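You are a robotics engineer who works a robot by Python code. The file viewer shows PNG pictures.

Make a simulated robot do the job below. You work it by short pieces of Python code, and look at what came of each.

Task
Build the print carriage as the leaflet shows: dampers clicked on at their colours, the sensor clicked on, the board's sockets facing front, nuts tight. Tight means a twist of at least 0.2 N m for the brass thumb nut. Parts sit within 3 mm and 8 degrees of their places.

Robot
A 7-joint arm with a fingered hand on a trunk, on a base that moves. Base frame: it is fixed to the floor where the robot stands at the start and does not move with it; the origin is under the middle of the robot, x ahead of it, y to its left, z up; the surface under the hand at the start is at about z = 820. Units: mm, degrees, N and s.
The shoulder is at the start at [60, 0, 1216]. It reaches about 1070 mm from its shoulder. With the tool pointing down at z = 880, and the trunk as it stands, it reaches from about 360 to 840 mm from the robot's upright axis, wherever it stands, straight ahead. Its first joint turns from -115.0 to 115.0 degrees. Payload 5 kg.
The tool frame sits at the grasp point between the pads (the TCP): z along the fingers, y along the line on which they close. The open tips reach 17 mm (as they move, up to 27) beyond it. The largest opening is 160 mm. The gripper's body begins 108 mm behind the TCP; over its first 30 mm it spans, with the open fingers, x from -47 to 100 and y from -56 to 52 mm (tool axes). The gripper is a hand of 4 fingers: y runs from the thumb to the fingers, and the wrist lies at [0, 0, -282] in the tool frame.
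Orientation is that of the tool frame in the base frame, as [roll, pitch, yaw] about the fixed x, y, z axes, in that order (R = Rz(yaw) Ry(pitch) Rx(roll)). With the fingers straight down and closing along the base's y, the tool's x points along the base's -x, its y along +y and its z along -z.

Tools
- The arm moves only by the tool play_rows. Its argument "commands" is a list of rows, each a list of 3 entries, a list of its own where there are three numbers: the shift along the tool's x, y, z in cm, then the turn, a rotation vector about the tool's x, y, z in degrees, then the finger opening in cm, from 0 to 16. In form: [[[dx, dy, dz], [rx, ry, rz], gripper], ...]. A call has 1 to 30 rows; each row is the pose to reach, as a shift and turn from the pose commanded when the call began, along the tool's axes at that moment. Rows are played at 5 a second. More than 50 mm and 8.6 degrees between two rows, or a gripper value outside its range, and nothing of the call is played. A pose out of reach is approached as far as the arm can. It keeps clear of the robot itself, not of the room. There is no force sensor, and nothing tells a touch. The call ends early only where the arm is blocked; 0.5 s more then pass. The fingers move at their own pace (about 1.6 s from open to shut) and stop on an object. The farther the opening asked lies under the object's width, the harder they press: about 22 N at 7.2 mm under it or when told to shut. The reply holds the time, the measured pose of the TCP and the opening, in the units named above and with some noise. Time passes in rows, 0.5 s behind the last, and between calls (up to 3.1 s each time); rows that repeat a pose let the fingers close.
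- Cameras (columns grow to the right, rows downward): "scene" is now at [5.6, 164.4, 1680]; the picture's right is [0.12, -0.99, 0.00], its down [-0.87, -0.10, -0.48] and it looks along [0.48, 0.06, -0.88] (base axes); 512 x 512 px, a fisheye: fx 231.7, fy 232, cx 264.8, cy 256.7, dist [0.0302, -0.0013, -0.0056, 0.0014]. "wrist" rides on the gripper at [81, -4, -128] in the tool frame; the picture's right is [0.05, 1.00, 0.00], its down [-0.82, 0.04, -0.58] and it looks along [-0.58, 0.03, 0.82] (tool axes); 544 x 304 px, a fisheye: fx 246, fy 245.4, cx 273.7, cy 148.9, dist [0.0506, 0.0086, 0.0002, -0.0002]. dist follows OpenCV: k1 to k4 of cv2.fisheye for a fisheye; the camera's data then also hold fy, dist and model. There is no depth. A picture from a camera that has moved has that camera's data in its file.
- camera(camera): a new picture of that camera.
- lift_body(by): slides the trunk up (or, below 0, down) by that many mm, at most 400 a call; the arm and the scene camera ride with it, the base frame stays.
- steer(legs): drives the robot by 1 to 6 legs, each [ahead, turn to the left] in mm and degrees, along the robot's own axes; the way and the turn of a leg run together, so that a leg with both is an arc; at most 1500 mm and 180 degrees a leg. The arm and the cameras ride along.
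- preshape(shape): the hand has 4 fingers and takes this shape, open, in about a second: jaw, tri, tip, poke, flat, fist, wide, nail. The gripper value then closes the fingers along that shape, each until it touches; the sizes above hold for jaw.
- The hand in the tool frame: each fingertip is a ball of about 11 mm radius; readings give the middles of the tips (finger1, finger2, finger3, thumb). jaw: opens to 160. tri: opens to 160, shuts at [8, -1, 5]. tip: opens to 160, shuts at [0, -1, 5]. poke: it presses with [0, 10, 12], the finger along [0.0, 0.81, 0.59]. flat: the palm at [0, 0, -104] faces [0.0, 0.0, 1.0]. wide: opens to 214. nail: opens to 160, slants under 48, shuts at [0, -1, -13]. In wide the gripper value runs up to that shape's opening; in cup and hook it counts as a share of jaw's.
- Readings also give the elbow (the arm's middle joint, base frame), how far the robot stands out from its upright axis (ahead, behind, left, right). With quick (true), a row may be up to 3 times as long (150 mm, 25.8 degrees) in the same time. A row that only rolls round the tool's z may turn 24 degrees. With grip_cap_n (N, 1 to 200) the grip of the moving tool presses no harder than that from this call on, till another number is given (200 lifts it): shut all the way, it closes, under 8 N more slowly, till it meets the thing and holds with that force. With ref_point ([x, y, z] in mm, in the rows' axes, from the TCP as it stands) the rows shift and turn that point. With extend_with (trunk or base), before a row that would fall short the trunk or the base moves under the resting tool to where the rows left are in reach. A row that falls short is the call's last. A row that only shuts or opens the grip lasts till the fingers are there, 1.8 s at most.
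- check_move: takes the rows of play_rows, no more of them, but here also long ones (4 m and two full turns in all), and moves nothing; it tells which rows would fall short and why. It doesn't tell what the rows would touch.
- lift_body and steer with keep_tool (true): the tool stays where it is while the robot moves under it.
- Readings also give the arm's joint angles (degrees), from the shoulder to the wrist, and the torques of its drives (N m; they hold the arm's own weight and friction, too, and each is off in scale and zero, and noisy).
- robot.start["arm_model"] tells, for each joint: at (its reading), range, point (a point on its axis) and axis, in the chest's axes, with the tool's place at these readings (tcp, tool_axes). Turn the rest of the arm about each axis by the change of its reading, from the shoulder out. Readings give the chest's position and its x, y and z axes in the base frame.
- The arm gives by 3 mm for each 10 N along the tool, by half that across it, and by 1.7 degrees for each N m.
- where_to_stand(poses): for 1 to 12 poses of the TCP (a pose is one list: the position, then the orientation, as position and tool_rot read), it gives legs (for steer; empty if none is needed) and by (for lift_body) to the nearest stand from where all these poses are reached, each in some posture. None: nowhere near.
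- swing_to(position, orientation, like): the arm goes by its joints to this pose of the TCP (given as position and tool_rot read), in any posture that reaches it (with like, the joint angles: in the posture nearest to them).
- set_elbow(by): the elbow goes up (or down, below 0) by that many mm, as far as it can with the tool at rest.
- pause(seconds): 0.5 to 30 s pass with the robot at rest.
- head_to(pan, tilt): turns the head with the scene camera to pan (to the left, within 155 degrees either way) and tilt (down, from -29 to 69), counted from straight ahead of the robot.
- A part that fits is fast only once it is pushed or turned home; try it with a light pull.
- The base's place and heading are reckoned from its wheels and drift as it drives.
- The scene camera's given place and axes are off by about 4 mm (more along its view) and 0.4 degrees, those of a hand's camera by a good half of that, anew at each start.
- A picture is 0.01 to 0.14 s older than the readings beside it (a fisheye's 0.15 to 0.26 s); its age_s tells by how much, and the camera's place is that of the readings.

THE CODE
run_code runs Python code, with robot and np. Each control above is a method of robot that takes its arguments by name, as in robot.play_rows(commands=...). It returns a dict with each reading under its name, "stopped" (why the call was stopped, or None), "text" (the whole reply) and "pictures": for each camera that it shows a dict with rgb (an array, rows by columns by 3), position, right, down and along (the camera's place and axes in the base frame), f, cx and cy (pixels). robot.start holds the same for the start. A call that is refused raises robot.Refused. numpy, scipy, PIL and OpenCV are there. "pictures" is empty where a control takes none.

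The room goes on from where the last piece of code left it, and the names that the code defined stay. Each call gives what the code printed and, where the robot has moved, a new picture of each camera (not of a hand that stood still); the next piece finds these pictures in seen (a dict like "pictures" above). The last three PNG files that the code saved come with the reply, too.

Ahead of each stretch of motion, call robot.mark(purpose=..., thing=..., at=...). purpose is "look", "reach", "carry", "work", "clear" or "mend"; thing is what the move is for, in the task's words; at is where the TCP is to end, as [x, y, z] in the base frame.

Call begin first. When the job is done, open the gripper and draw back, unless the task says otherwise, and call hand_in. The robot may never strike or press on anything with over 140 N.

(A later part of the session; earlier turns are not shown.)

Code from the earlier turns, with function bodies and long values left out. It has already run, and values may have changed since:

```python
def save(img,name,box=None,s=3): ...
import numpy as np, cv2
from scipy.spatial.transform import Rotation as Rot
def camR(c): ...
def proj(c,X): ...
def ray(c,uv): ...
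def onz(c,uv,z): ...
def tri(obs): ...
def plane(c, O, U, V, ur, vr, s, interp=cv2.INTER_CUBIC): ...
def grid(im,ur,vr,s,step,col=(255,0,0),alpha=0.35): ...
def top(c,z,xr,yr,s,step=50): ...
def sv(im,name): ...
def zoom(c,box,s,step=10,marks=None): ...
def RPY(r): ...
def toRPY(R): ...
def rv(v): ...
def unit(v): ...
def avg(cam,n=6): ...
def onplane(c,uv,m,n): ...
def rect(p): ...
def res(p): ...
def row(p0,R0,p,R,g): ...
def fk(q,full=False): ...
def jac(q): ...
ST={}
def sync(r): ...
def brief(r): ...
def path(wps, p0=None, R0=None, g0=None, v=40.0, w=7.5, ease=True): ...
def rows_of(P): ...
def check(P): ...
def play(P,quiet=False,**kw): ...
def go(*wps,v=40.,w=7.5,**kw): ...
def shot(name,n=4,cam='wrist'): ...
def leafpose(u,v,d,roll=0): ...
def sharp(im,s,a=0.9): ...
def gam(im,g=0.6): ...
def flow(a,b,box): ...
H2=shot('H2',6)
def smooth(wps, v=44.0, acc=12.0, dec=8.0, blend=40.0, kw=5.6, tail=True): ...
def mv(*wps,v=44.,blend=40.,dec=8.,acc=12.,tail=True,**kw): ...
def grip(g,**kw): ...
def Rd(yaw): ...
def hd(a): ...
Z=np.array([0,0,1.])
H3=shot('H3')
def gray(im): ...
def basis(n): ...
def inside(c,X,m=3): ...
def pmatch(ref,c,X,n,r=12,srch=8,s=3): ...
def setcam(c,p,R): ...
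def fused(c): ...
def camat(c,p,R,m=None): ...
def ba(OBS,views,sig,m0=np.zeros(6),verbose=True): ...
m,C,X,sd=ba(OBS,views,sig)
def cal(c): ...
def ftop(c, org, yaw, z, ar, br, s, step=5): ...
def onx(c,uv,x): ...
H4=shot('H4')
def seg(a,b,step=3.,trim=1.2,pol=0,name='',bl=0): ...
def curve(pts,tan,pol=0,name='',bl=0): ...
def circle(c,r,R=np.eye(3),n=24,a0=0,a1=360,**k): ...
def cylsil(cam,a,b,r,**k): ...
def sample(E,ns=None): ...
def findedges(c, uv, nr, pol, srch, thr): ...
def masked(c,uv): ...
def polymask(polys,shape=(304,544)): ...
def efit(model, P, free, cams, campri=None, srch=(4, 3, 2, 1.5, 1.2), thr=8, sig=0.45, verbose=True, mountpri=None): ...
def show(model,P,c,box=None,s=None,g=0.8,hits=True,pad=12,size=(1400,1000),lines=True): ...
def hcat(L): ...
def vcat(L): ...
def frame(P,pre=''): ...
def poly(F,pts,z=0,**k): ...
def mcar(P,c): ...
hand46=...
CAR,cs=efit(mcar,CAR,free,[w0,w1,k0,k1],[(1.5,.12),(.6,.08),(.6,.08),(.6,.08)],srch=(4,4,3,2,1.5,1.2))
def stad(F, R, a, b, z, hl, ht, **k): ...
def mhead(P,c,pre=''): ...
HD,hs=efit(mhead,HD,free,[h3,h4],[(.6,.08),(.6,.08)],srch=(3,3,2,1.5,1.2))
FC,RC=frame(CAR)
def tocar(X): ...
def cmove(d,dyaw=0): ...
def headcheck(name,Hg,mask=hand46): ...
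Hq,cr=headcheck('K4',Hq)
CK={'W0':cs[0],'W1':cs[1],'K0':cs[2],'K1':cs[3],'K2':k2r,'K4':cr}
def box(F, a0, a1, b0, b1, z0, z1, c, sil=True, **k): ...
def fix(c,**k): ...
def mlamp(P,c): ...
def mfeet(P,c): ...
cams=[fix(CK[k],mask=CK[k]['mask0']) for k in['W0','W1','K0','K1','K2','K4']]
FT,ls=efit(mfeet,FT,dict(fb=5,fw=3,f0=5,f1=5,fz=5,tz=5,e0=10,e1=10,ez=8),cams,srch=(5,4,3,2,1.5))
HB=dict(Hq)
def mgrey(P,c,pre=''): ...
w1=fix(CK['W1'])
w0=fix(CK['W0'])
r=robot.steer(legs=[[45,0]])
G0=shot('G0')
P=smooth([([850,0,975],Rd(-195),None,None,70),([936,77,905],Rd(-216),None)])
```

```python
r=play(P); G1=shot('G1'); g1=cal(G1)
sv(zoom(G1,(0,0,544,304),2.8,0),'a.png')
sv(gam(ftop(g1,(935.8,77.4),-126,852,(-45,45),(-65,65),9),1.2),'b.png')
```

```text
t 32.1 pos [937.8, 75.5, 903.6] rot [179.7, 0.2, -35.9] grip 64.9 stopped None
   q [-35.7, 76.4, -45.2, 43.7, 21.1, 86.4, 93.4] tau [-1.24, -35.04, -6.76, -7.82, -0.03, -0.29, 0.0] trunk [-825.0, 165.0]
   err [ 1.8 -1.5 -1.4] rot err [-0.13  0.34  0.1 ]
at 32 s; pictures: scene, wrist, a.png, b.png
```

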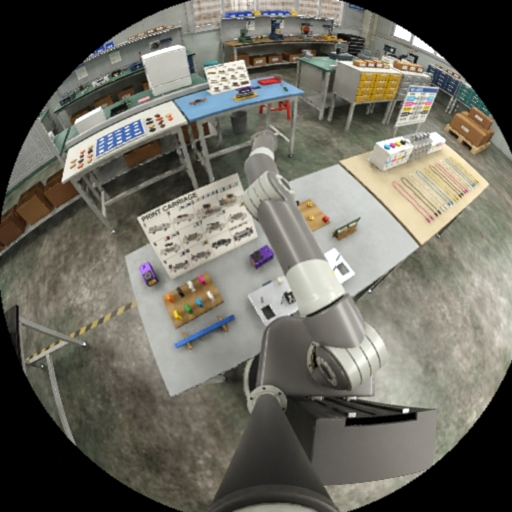

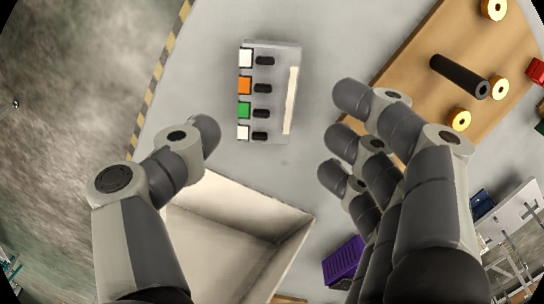

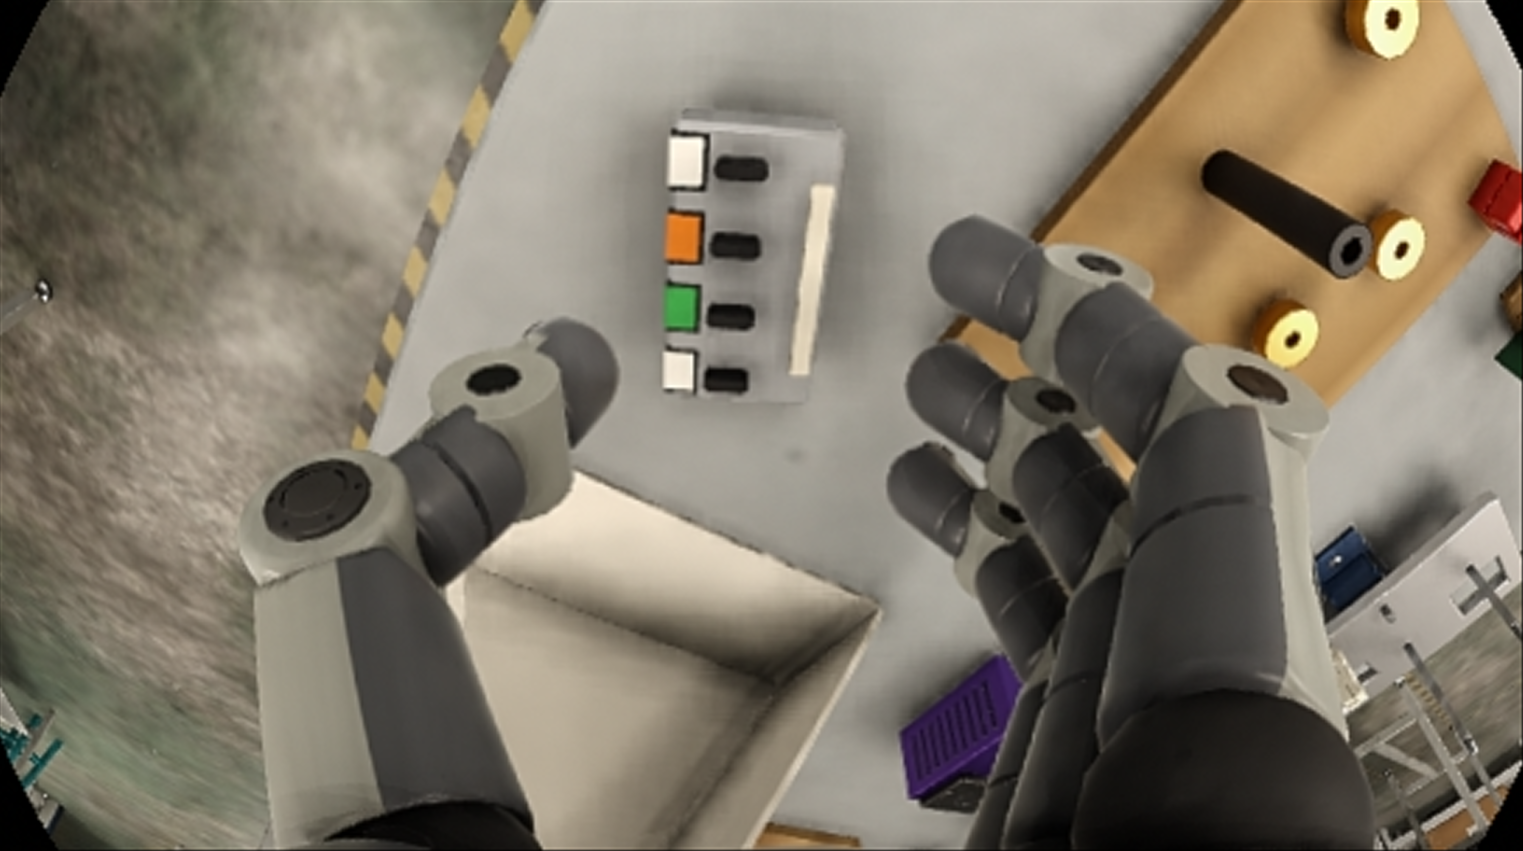

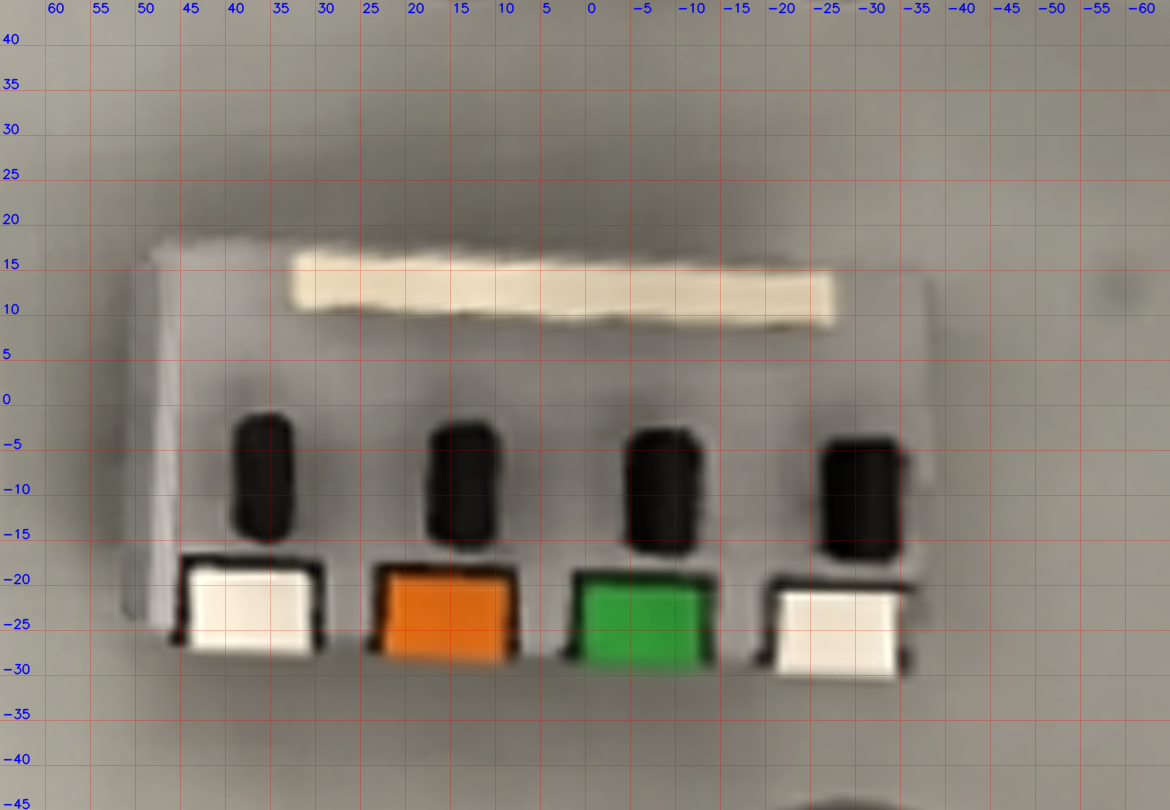

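```python
def mgrey(P,c,pre=''):
    F,R=frame(P,pre); E=[]
    for i in(-1.5,-.5,.5,1.5):
        b=i*22
        for w,fa,pol,bl in[(8.3,-12.95,-1,1),(P['iw'],P['ia'],1,-1)]:
            E+=[seg(F(-21,b-w,.3),F(fa,b-w,.3),1.5,name='fr',pol=pol,bl=bl),seg(F(fa,b-w,.3),F(fa,b+w,.3),1.5,name='fr',pol=pol,bl=bl),seg(F(fa,b+w,.3),F(-21,b+w,.3),1.5,name='fr',pol=pol,bl=bl)]
        E+=[seg(F(-4.15-7,b+2,3.5),F(-4.15-7,b-2,3.5),1,trim=.3,name='pe',pol=-1,bl=1),seg(F(2.85,b-2,3.5),F(2.85,b+2,3.5),1,trim=.3,name='pe',pol=-1,bl=1)]
        E+=[seg(F(-8.5,b-2.5,7.05),F(0.5,b-2.5,7.05),1.5,trim=.3,name='pe',pol=-1,bl=1),seg(F(0.5,b+2.5,0),F(-8.5,b+2.5,0),1.5,trim=.3,name='pe',pol=-1,bl=1)]
    E+=poly(F,[(14.75,-31),(20.9,-31),(20.9,31),(14.75,31)],2.5,step=2,name='strip',pol=1,bl=-1)
    return E
o=np.array([935.8,77.4,0])+hd(-126)*-5.3+hd(-36)*4.8
HG=dict(x=o[0],y=o[1],z=851.5,yaw=-128.2,rx=0,ry=0,iw=6.6,ia=-14.7,bloom=0.1)
HG,(gg,)=efit(mgrey,HG,dict(x=3,y=3,z=3,yaw=2,iw=.5,ia=.5,bloom=.2),[g1],srch=(2,2,1.5,1.2))
sv(show(mgrey,HG,gg,g=1.2),'a.png')
Fg,Rg=frame(HG)
tgt=Fg(1,0,-3.5)+(G1['cp']-g1['fp']); yawg=HG['yaw']-90
print(tgt,yawg,G1['cp']-g1['fp'])
P=smooth([(tgt+Z*25,Rd(yawg),64,None,15),(tgt,Rd(yawg),64,16)]); print(check(P))
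```

```text
x=941.34(0.12)  y=79.70(0.09)  z=850.04(0.32)  yaw=-128.19(0.10)  iw=6.60(0.11)  ia=-14.66(0.11)  bloom=0.03(0.04) | n 268 med 0.14
[939.4   79.67 847.18] -218.19043481959832 [-1.32  0.75  0.64]
every row is in reach
at 32 s; pictures: scene, wrist, a.png
```

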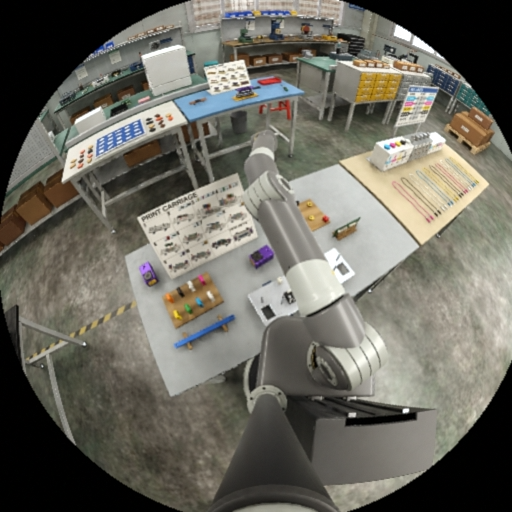

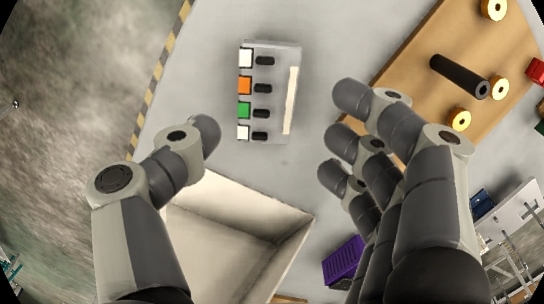

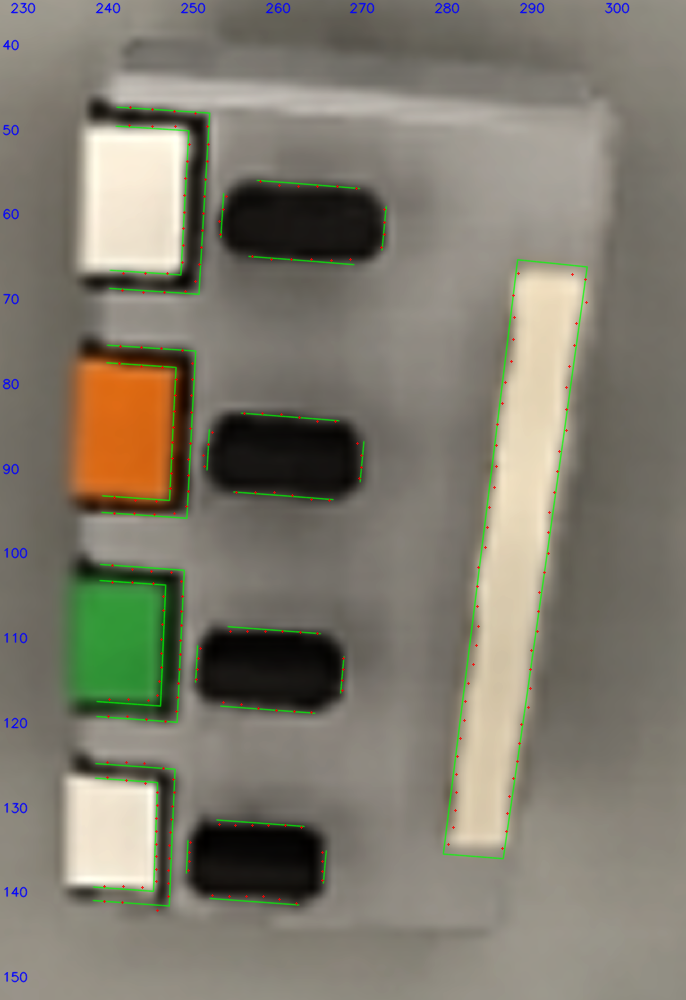

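```python
r=play(P); G2=shot('G2'); g2=cal(G2)
HG2,(gg,)=efit(mgrey,HG,dict(x=3,y=3,z=3,yaw=2,bloom=.2),[g2],srch=(4,3,2,1.5,1.2))
Fg,Rg=frame(HG2); print('head in tool',g2['fR'].T@(Fg(0,0,0)-g2['fp']))
```

```text
t 33.9 pos [939.4, 80.3, 847.1] rot [179.9, -0.1, -38.1] grip 64.9 stopped None
   q [-34.7, 81.7, -44.1, 40.8, 23.9, 81.8, 98.2] tau [-0.55, -35.1, -6.25, -7.82, -0.13, -0.33, 0.15] trunk [-825.0, 165.0]
   err [-0.    0.63 -0.08] rot err [-0.14 -0.02  0.09]
x=938.95(0.08)  y=79.31(0.06)  z=851.23(0.15)  yaw=-128.14(0.08)  bloom=0.13(0.04) | n 265 med 0.18
head in tool [ 0.15  1.42 -4.21]
at 34 s; pictures: scene, wrist
```

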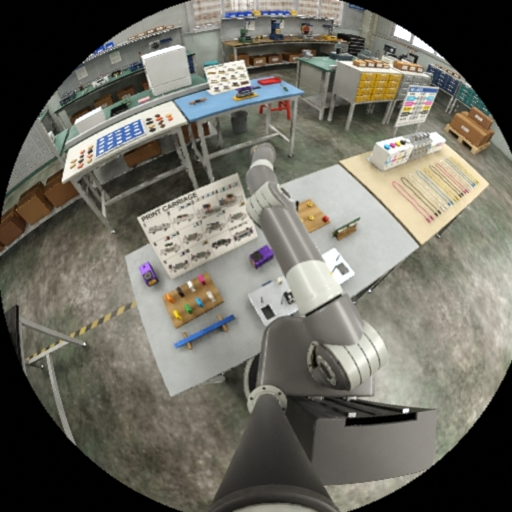

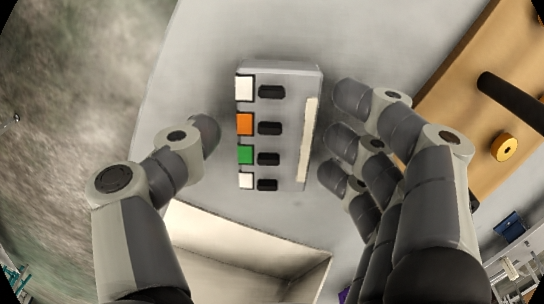

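```python
r=grip(34)
tw=FC(0,-50,19)
robot.mark(purpose='carry',thing='grey print head',at=tw.tolist())
P=smooth([(ST['p']+Z*95,None,None,None,45),([850,0,985],Rd(-190),None,None,70),([700,-75,990],Rd(-115),None)])
print(check(P)); r=play(P)
r=robot.steer(legs=[[-75,0]]); brief(r); print(r['robot x, y, heading'],r['chest position']); sync(r)
G3=shot('G3'); g3=cal(G3); g3['mask']=hand46; g3['name']='G3'
sv(show(mcar,CAR,g3,box=(0,0,544,304),s=2.8),'a.png')
```

```text
t 35.6 pos [939.7, 79.4, 847.6] rot [179.9, -0.2, -38.1] grip 43.3 stopped None
   q [-34.7, 81.7, -44.1, 40.8, 23.9, 81.8, 98.1] tau [0.02, -36.16, -6.61, -8.15, -0.12, -0.27, 0.12] trunk [-825.0, 165.0]
   err [ 0.3  -0.27  0.42] rot err [-0.2  -0.1   0.09]
every row is in reach

t 40.6 pos [701.6, -76.2, 990.1] rot [-179.8, 0.0, 64.8] grip 43.2 stopped None
   q [-29.1, 30.9, -27.2, 109.9, 6.6, 51.2, -9.8] tau [-0.23, -22.67, -2.87, -9.61, -0.08, -0.35, 0.11] trunk [-825.0, 165.0]
   err [ 1.6 -1.2  0.1] rot err [ 0.08  0.18 -0.2 ]
t 41.9 pos [627.0, -59.1, 990.6] rot [-179.8, -0.1, 64.8] grip 43.2 stopped None
   q [-29.1, 30.9, -27.2, 109.9, 6.6, 51.2, -9.8] tau [-1.04, -22.67, -4.14, -9.31, -0.02, -0.34, 0.11] trunk [-825.0, 165.0]
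[60.9, -2.9, -12.0] [60.3, -2.2, 1216.1]
at 42 s; pictures: scene, wrist, a.png
```

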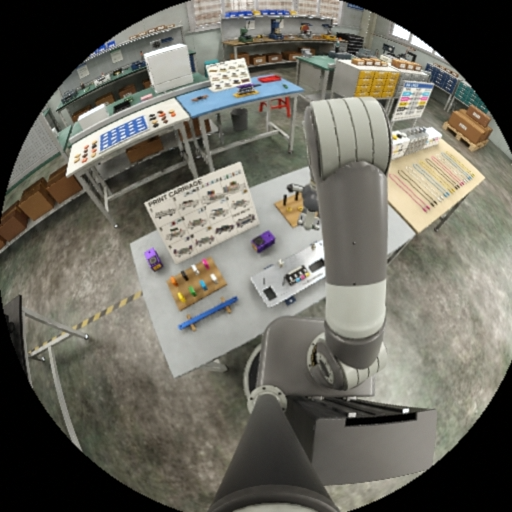

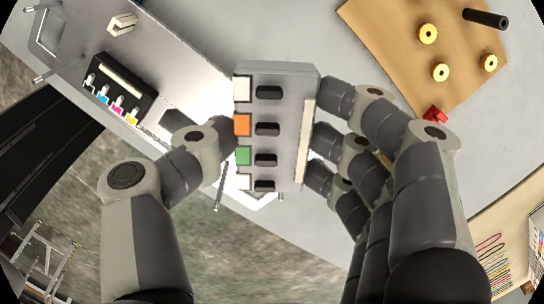

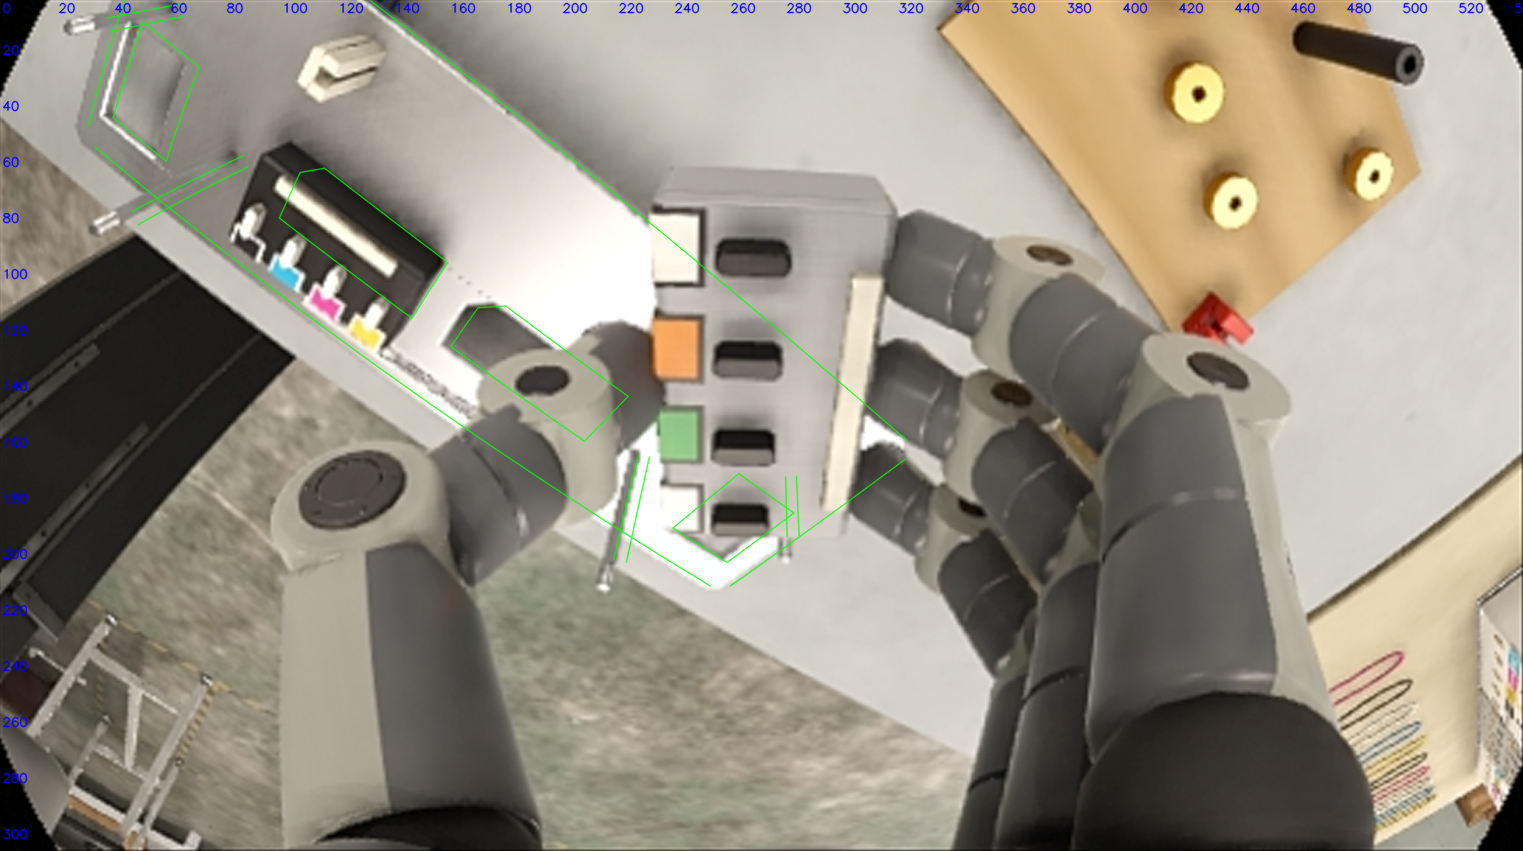

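```python
RW=Rd(CAR['yaw']-90)
P=smooth([(FC(0.6,-48,125),RW,None,None,35),(FC(0.6,-48,70),RW,None)]); print(check(P))
r=play(P)
def mcar2(P,c):
    E=mcar(P,c); F,R=frame(P)
    return E
g4=cal(shot('G4')); g4['name']='G4'; g4['mask']=hand46; g4['win']={1:False}
_,(g4r,)=efit(mcar,CAR,{},[g4],[(3,.2)],srch=(6,5,3,2,1.5,1.2))
Hg=dict(HG2); o=g4r['fp']+Z*4.2; Hg.update(x=o[0],y=o[1],z=o[2],yaw=24.2)
Hg,(kk2,)=efit(mgrey,Hg,dict(x=3,y=3,z=3,yaw=2,rx=2,ry=2,bloom=.2),[fix(g4r)],srch=(3,2,1.5,1.2))
Fh,Rh=frame(Hg); print('head top in carriage frame',tocar(Fh(0,0,0)),'rot',Rot.from_matrix(RC.T@Rh).as_rotvec(degrees=True),'tcp',tocar(g4r['fp']),'cmd',tocar(ST['p']))
sv(show(lambda P,c:mcar(CAR,c)+mgrey(Hg,c)+mhead(HB,c),CAR,g4r,box=(130,0,440,304)),'a.png')
```

```text
every row is in reach

t 44.9 pos [501.0, -90.6, 928.1] rot [-179.7, 0.0, 113.8] grip 43.2 stopped None
   q [-13.5, 24.7, -13.6, 132.1, 6.3, 28.4, -54.4] tau [-0.69, -18.46, -1.04, -6.41, 0.0, -0.31, 0.14] trunk [-825.0, 165.0]
   err [ 0.44 -2.41 -0.26] rot err [-0.12  0.27 -0.37]
 | n 112 med 0.18
   cam 0 G4 [ 0.5  -2.06 -0.67 -0.08 -0.11 -0.06]
x=500.83(0.07)  y=-91.72(0.15)  z=932.17(0.22)  yaw=23.57(0.08)  rx=-1.02(0.22)  ry=0.19(0.48)  bloom=0.08(0.04) | n 259 med 0.2
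head top in carriage frame [ -0.6  -51.33  73.8 ] rot [-0.85  0.58 -0.6 ] tcp [ -0.5  -51.32  68.77] cmd [  0.6 -48.   70. ]
at 45 s; pictures: scene, wrist, a.png
```

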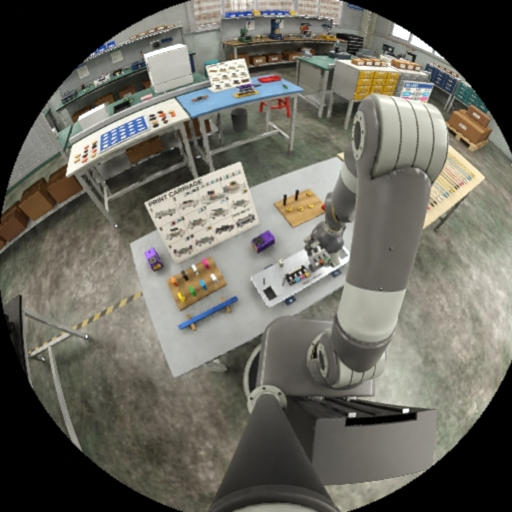

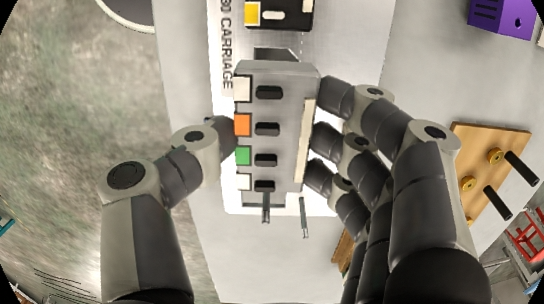

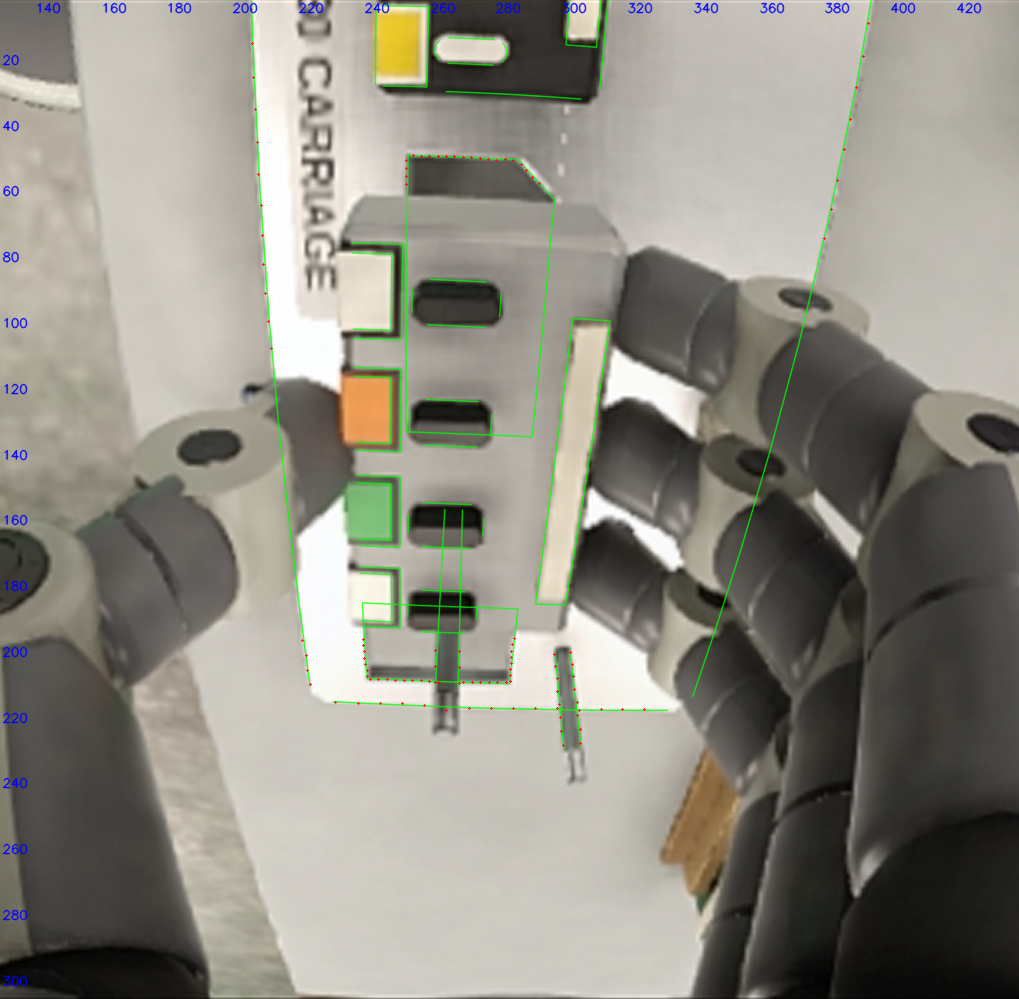

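```python
def mall(P,c):
    E=mcar(CAR,c)
    if c.get('hb',True): E+=[e for e in mhead(HB,c) if e['name'] in('fr','post','strip','ff')]
    return E
def greycheck(name,Hg):
    c=cal(shot(name)); c['name']=name; c['mask']=hand46; c['win']={1:False}
    c=setcam(c,c['position']+OFF,camR(c)); c['fp']=c['fp']+OFF
    _,(cr,)=efit(mall,CAR,{},[c],[(1.5,.15)],srch=(4,3,2,1.5,1.2))
    Hg=dict(Hg); o=cr['fp']+Z*4.8; Hg.update(x=o[0],y=o[1],z=o[2],yaw=24.2)
    Hq,(kk2,)=efit(mgrey,Hg,dict(x=3,y=3,z=3,yaw=2,rx=2,ry=2,bloom=.2),[fix(cr)],srch=(4,3,2,1.5,1.2))
    Fh,Rh=frame(Hq); print('head top in carriage frame',tocar(Fh(0,0,0)),'plug',tocar(Fh(0,0,-29)),'rot',Rot.from_matrix(RC.T@Rh).as_rotvec(degrees=True),'tcp',tocar(cr['fp']),'cmd',tocar(ST['p']))
    sv(show(lambda P,c:mall(CAR,c)+mgrey(Hq,c),CAR,cr,box=(130,0,440,304)),'a.png')
    return Hq,cr
OFF=np.array([0.3,-1.5,-0.5])
p,R=cmove([0.6,1.4,-39.5],0.5)
r=mv((p,R,None),v=20)
Hg,cr=greycheck('G5',Hg)
```

```text
t 46.8 pos [501.4, -88.1, 887.9] rot [179.9, 0.3, 114.9] grip 43.1 stopped None
   q [-10.6, 30.3, -10.0, 132.0, 10.3, 21.4, -55.3] tau [-0.32, -19.83, -1.19, -5.69, -0.08, -0.19, 0.04] trunk [-825.0, 165.0]
   err [ 0.87 -1.44 -0.96] rot err [-0.23 -0.22  0.23]
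 | n 199 med 0.18
   cam 0 G5 [-0.01 -1.08 -0.9  -0.    0.   -0.04]
x=500.83(0.07)  y=-89.97(0.14)  z=892.35(0.21)  yaw=24.58(0.08)  rx=-0.97(0.21)  ry=-0.03(0.47)  bloom=0.09(0.04) | n 263 med 0.19
head top in carriage frame [  0.12 -49.74  33.98] plug [ -0.07 -50.19   4.99] rot [-0.89  0.37  0.4 ] tcp [  0.22 -49.78  28.89] cmd [  1.2 -46.6  30.5]
at 47 s; pictures: scene, wrist, a.png
```

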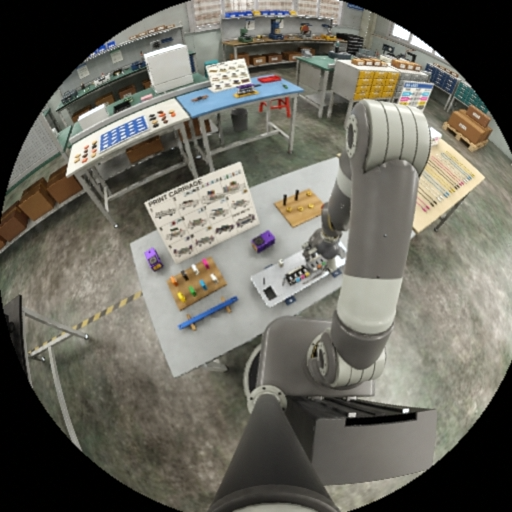

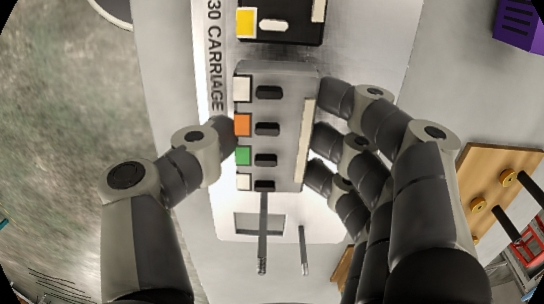

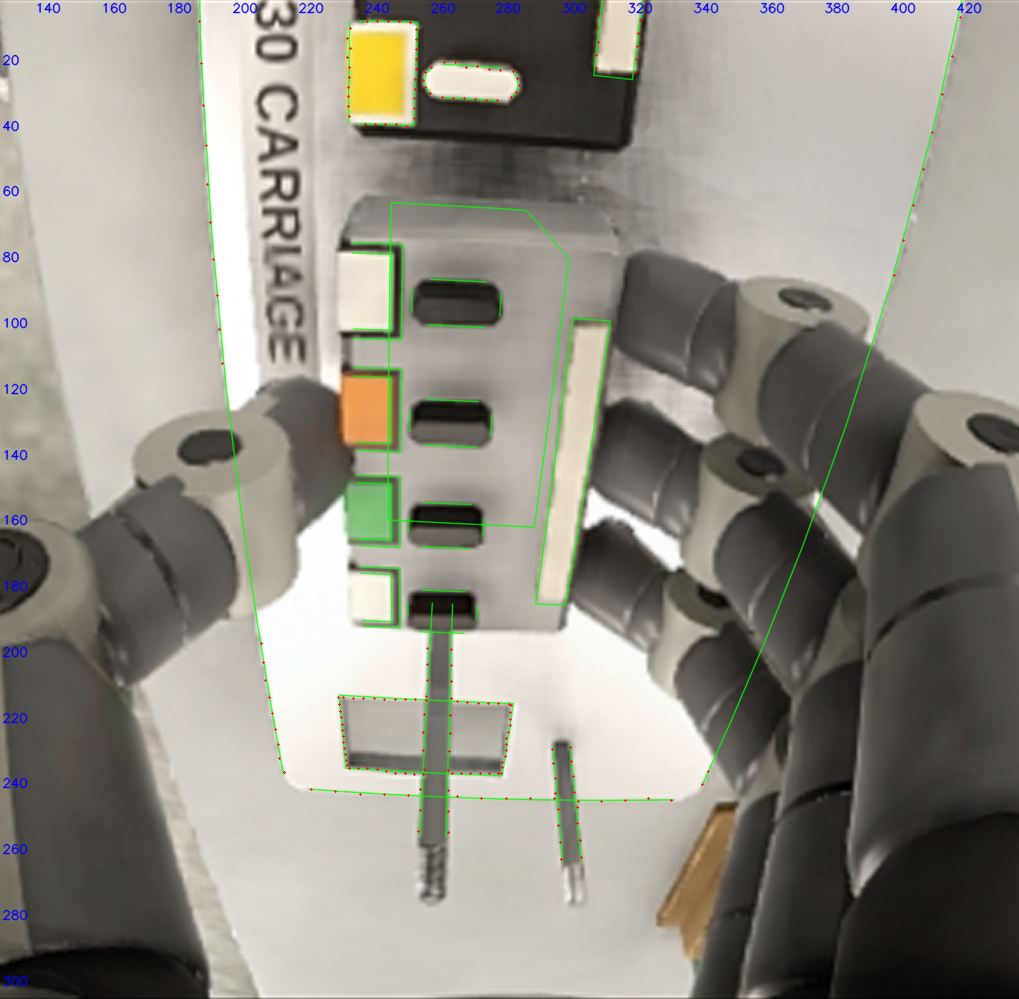

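```python
p,R=cmove([0.,-0.1,-12.2],-0.3)
r=mv((p,R,None),v=4)
Hg,cr=greycheck('G6',Hg)
```

```text
t 47.9 pos [502.1, -88.1, 877.1] rot [179.8, 0.2, 114.3] grip 42.7 stopped None
   q [-9.7, 32.1, -9.1, 131.7, 11.5, 19.6, -55.0] tau [-0.39, -19.2, -0.93, -3.45, 0.0, 0.14, 0.01] trunk [-825.0, 165.0]
   err [ 1.53 -1.34  0.44] rot err [-0.1  -0.26 -0.07]
 | n 201 med 0.2
   cam 0 G6 [-0.2  -0.59 -0.31 -0.09  0.11 -0.03]
x=501.11(0.07)  y=-90.18(0.14)  z=881.16(0.21)  yaw=24.14(0.08)  rx=-0.19(0.21)  ry=0.08(0.45)  bloom=0.07(0.04) | n 266 med 0.18
head top in carriage frame [  0.29 -50.04  22.79] plug [  0.22 -50.12  -6.21] rot [-0.14  0.15 -0.03] tcp [  1.14 -50.02  17.77] cmd [  1.2 -46.7  18.3]
at 48 s; pictures: scene, wrist, a.png
```

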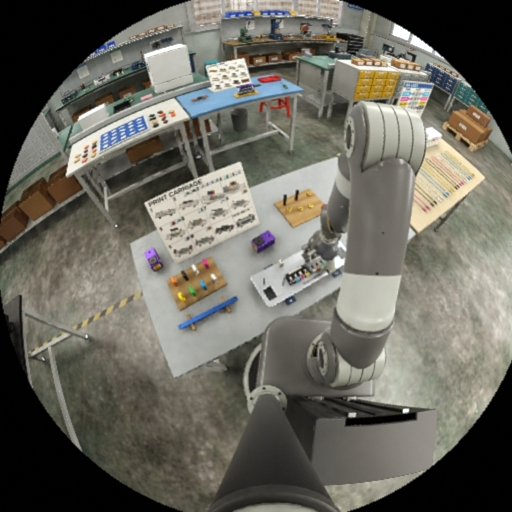

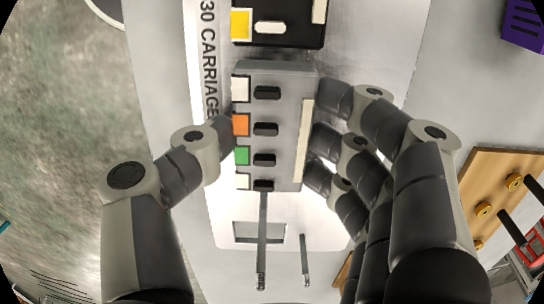

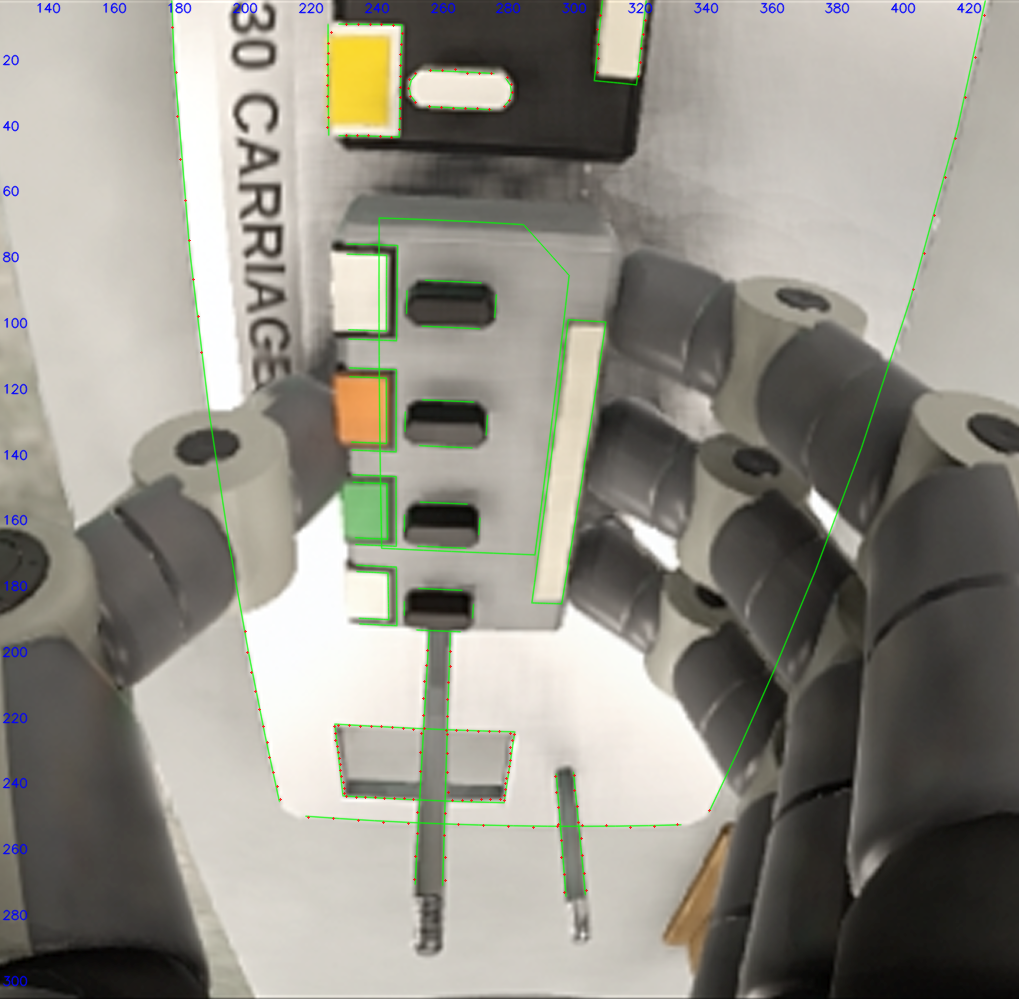

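```python
HGs=dict(Hg)
h4r=hs[1]; h3r=hs[0]
sv(hcat([gam(zoom(H4,(0,0,150,100),7),0.9),gam(zoom(H3,(90,55,155,130),6.5),0.9)]),'a.png')
sv(gam(zoom(H4,(0,115,170,200),8),0.7),'b.png')
sv(vcat([ftop(c_,(470,420),24,872,(-75,75),(-130,130),4,10) for c_ in (C['H0'],CK['W0'])]),'c.png')
```

```text
at 48 s; pictures: a.png, b.png, c.png
```

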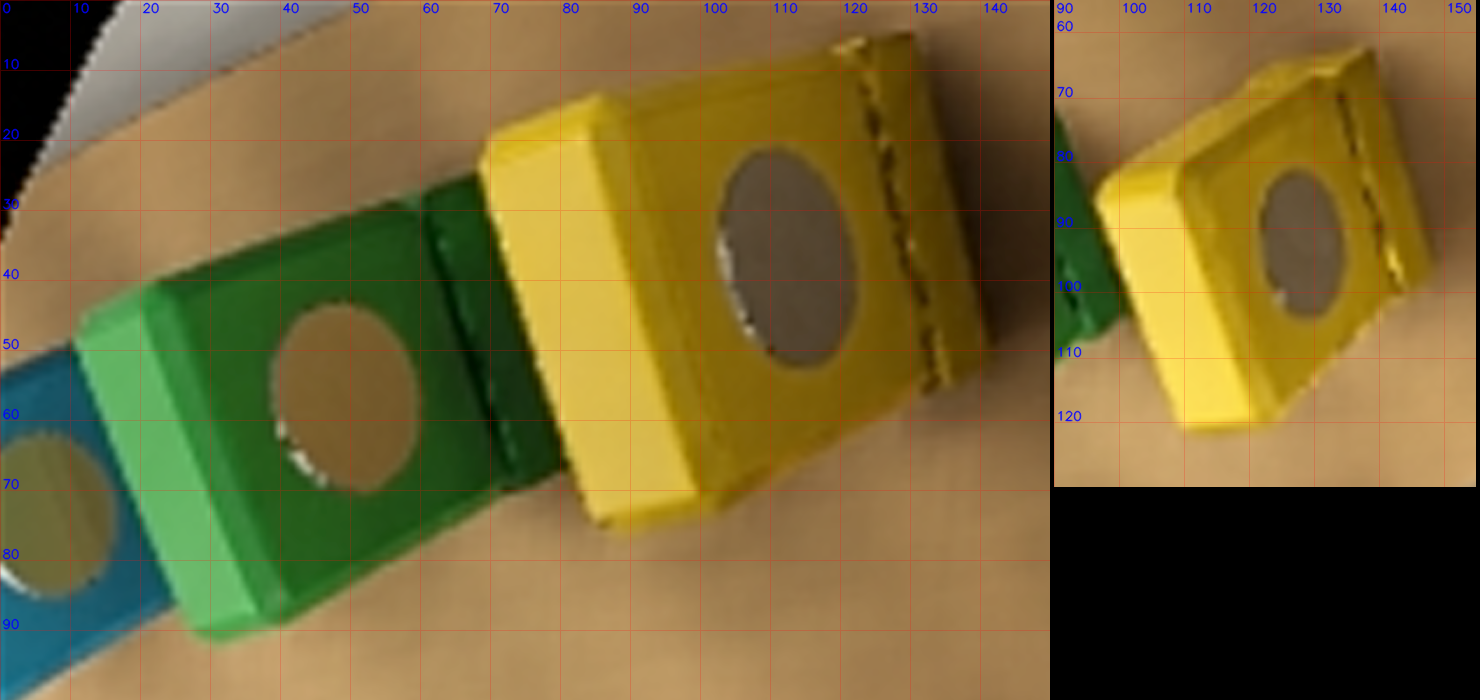

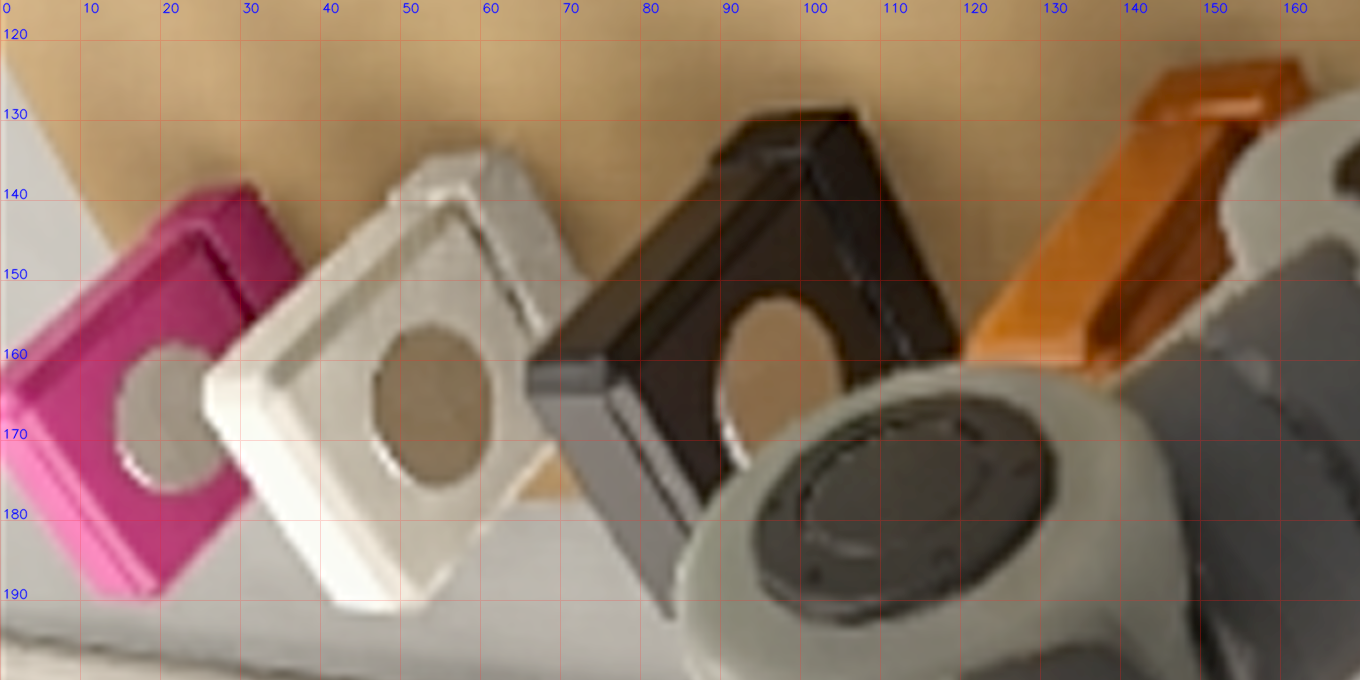

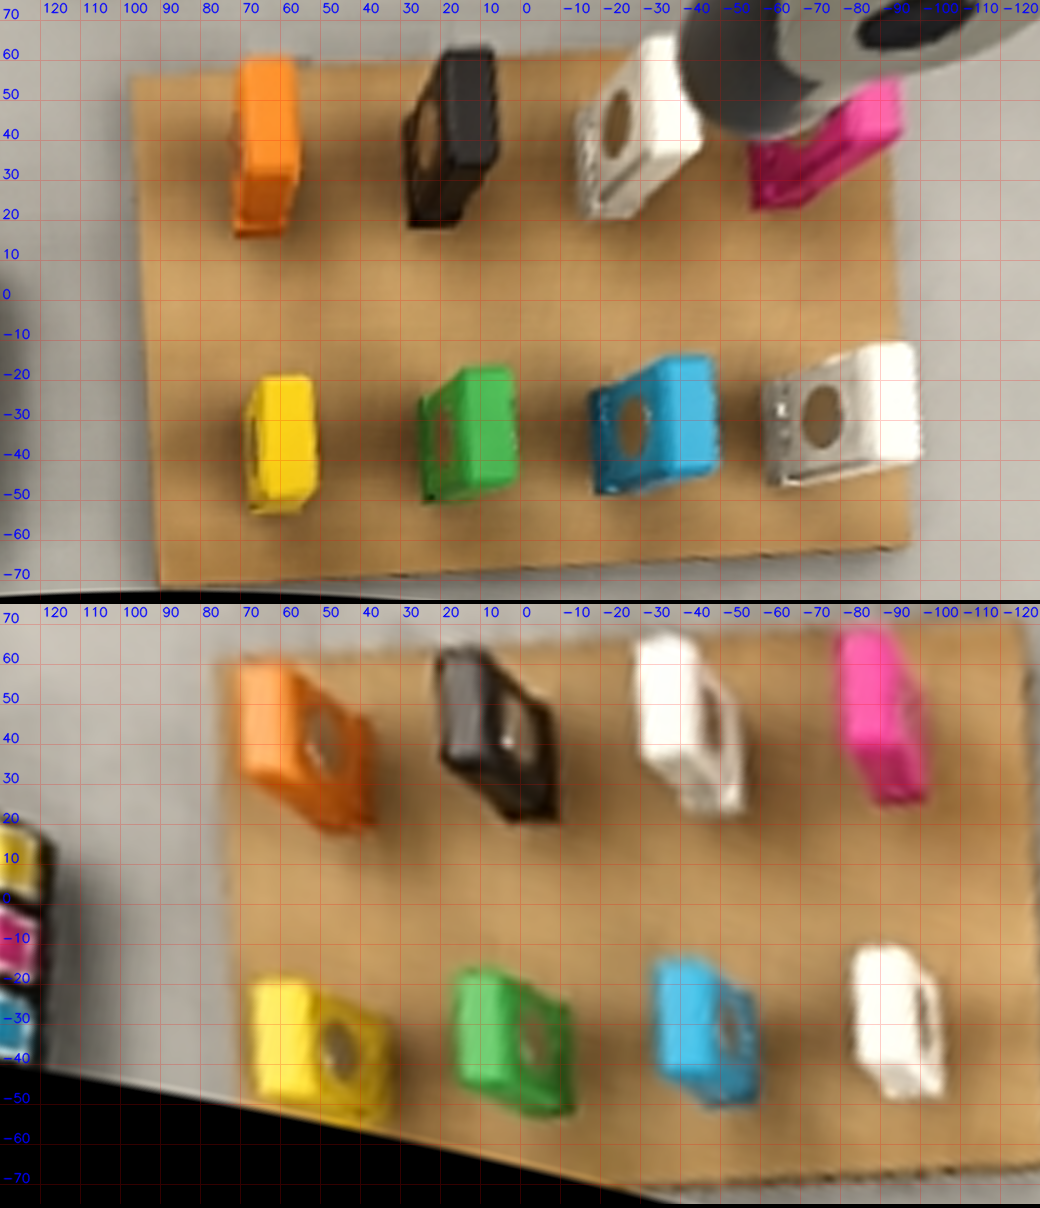

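```python
lib8=r'''
from scipy.spatial import ConvexHull
def cbox(ha,hb,z0,z1,ch):
    V=[]
    for sa in(-1,1):
        for sb in(-1,1):
            for z,sz in((z0,-1),(z1,1)):
                V+=[(sa*ha,sb*(hb-ch),z-sz*ch),(sa*(ha-ch),sb*hb,z-sz*ch),(sa*(ha-ch),sb*(hb-ch),z)]
    return np.array(V,float)
def topo(V):
    H=ConvexHull(V); ed={}
    for s,eq in zip(H.simplices,H.equations):
        for i in range(3): ed.setdefault(tuple(sorted((s[i],s[(i+1)%3]))),[]).append(eq[:3])
    return [(i,j,n[0],n[1]) for (i,j),n in ed.items() if n[0]@n[1]<0.9999]
CBT=topo(cbox(15,7,0,35,2))
def polyedges(F,V,T,vp,keep=None,crease=None,minlen=3.5,Vref=None,**k):
    E=[]; Vr=V if Vref is None else Vref
    for i,j,n1,n2 in T:
        m=(Vr[i]+Vr[j])/2; d=unit(vp-m); v1=n1@d>0.0; v2=n2@d>0.0
        if np.linalg.norm(Vr[i]-Vr[j])<minlen: continue
        if (v1!=v2 or (v1 and v2 and crease and crease(n1,n2,m))) and (keep is None or keep(m)): E.append(seg(F(*V[i]),F(*V[j]),**k))
    return E
def vpl(P,c,pre=''):
    F,R=frame(P,pre); return R.T@(c['position']-F(0,0,0))
'''
open('lib8.py','w').write(lib8); exec(lib8)
DIM=dict(ha=15,hb=7,H=42,ch=2,bh=8,ba=15,bb=7,mz=25,mr=8.3,mb=7.3)
def damper(F,R,D,vp):
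    # origin: middle of the bottom; a along its length
    E=polyedges(F,cbox(D['ha'],D['hb'],D['bh'],D['H'],D['ch']),CBT,vp,keep=lambda m:m[2]>12,crease=lambda n1,n2,m:max(n1[2],n2[2])>.99,Vref=cbox(15,7,8,42,2),step=1.5,trim=.8,name='body')
    E+=polyedges(F,cbox(D['ba'],D['bb'],0,D['bh'],.5),CBT,vp,keep=lambda m:m[2]<6,Vref=cbox(15,7,0,8,.5),step=1.5,trim=1,name='base')
    s=np.sign(vp[1])
    if abs(vp[1])>0.25*np.linalg.norm(vp): E.append(circle(F(0,s*D['mb'],D['mz']),D['mr'],R[:,[0,2,1]],32,name='mem'))
    return E
names=['yellow','green','cyan','white1','orange','black','white2','magenta']
ab=[(-34.5,59.5),(-31.5,10),(-28.5,-40),(-25.5,-89.5),(45.5,64),(48.5,14),(51.5,-36),(54.5,-85.5)]
DP=dict(DIM); DP['z']=829.5
for n,(a,b) in zip(names,ab):
    o=np.array([470,420,0])+hd(24)*a+hd(114)*b; DP.update({n+'x':o[0],n+'y':o[1],n+'yaw':27.})
DP0=dict(DP)
def dpose(P,n): return dict(x=P[n+'x'],y=P[n+'y'],z=P['z'],yaw=P[n+'yaw'])
def mdall(P,c):
    E=[]
    for n in c['which']:
        F,R=frame(dpose(P,n)); E+=damper(F,R,P,vpl(dpose(DP0,n),dict(position=c['vp'])))
    return E
thumbH=lambda pts:polymask([pts])
cams=[fix(C['H0'],which=names,name='H0',mask=polymask([[(105,140),(140,108),(165,108),(175,135),(160,200),(90,200)]])),
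      fix(cal(H2),which=['yellow','green','orange'],name='H2',mask=polymask([[(115,135),(150,108),(175,110),(186,135),(165,200),(70,200)]])),
      fix(cal(H3),which=['yellow','green'],name='H3'),
      fix(cal(H4),which=['yellow','green','black'],name='H4',mask=polymask([[(82,190),(100,160),(150,155),(150,200)]])),
      fix(CK['W0'],which=names,name='W0')]
free={k:1 for k in DIM}; free['H']=3; free['mz']=3; free['z']=2
for n in names: free.update({n+'x':2,n+'y':2,n+'yaw':3})
DP,ds=efit(mdall,DP,free,cams,[(1.5,.25),(.6,.08),(.6,.08),(.6,.08),(.5,.05)],srch=(3,3,2,2,1.5,1.2))
sv(hcat([show(mdall,DP,ds[0],size=(900,700)),show(mdall,DP,ds[4],size=(600,700))]),'a.png')
sv(hcat([show(mdall,DP,ds[2],size=(650,900)),show(mdall,DP,ds[3],size=(800,1100))]),'b.png')
```

```text
ha=14.36(0.04)  hb=6.40(0.05)  H=39.84(0.17)  ch=-0.28(0.05)  bh=8.00(1.00)  ba=15.00(0.06)  bb=7.02(0.09)  mz=20.00(0.27)  mr=11.35(0.08)  mb=5.85(0.17)  z=833.55(0.52)  yellowx=415.00(0.29)  yellowy=459.73(0.28)  yellowyaw=27.02(0.22)  greenx=437.90(0.31)  greeny=415.24(0.30)  greenyaw=27.65(0.31)  cyanx=460.59(0.34)  cyany=370.78(0.33)  cyanyaw=28.16(0.58)  white1x=483.47(0.37)  white1y=326.37(0.37)  white1yaw=27.45(0.68)  orangex=485.87(0.37)  orangey=495.96(0.30)  orangeyaw=27.46(0.43)  blackx=508.64(0.38)  blacky=451.74(0.29)  blackyaw=26.80(0.49)  white2x=531.48(0.41)  white2y=407.32(0.33)  white2yaw=27.54(0.77)  magentax=555.00(0.44)  magentay=362.67(0.37)  magentayaw=26.17(1.11) | n 3591 med 0.24
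   cam 0 H0 [-0.62  0.28 -0.42 -0.04 -0.15  0.13]
   cam 1 H2 [-0.26  0.42  0.29 -0.02 -0.    0.01]
   cam 2 H3 [0.77 0.35 0.24 0.03 0.01 0.02]
   cam 3 H4 [-0.72 -0.4  -0.96  0.07 -0.   -0.05]
   cam 4 W0 [ 0.04  0.23  0.09  0.   -0.01  0.  ]
at 48 s; pictures: a.png, b.png
```

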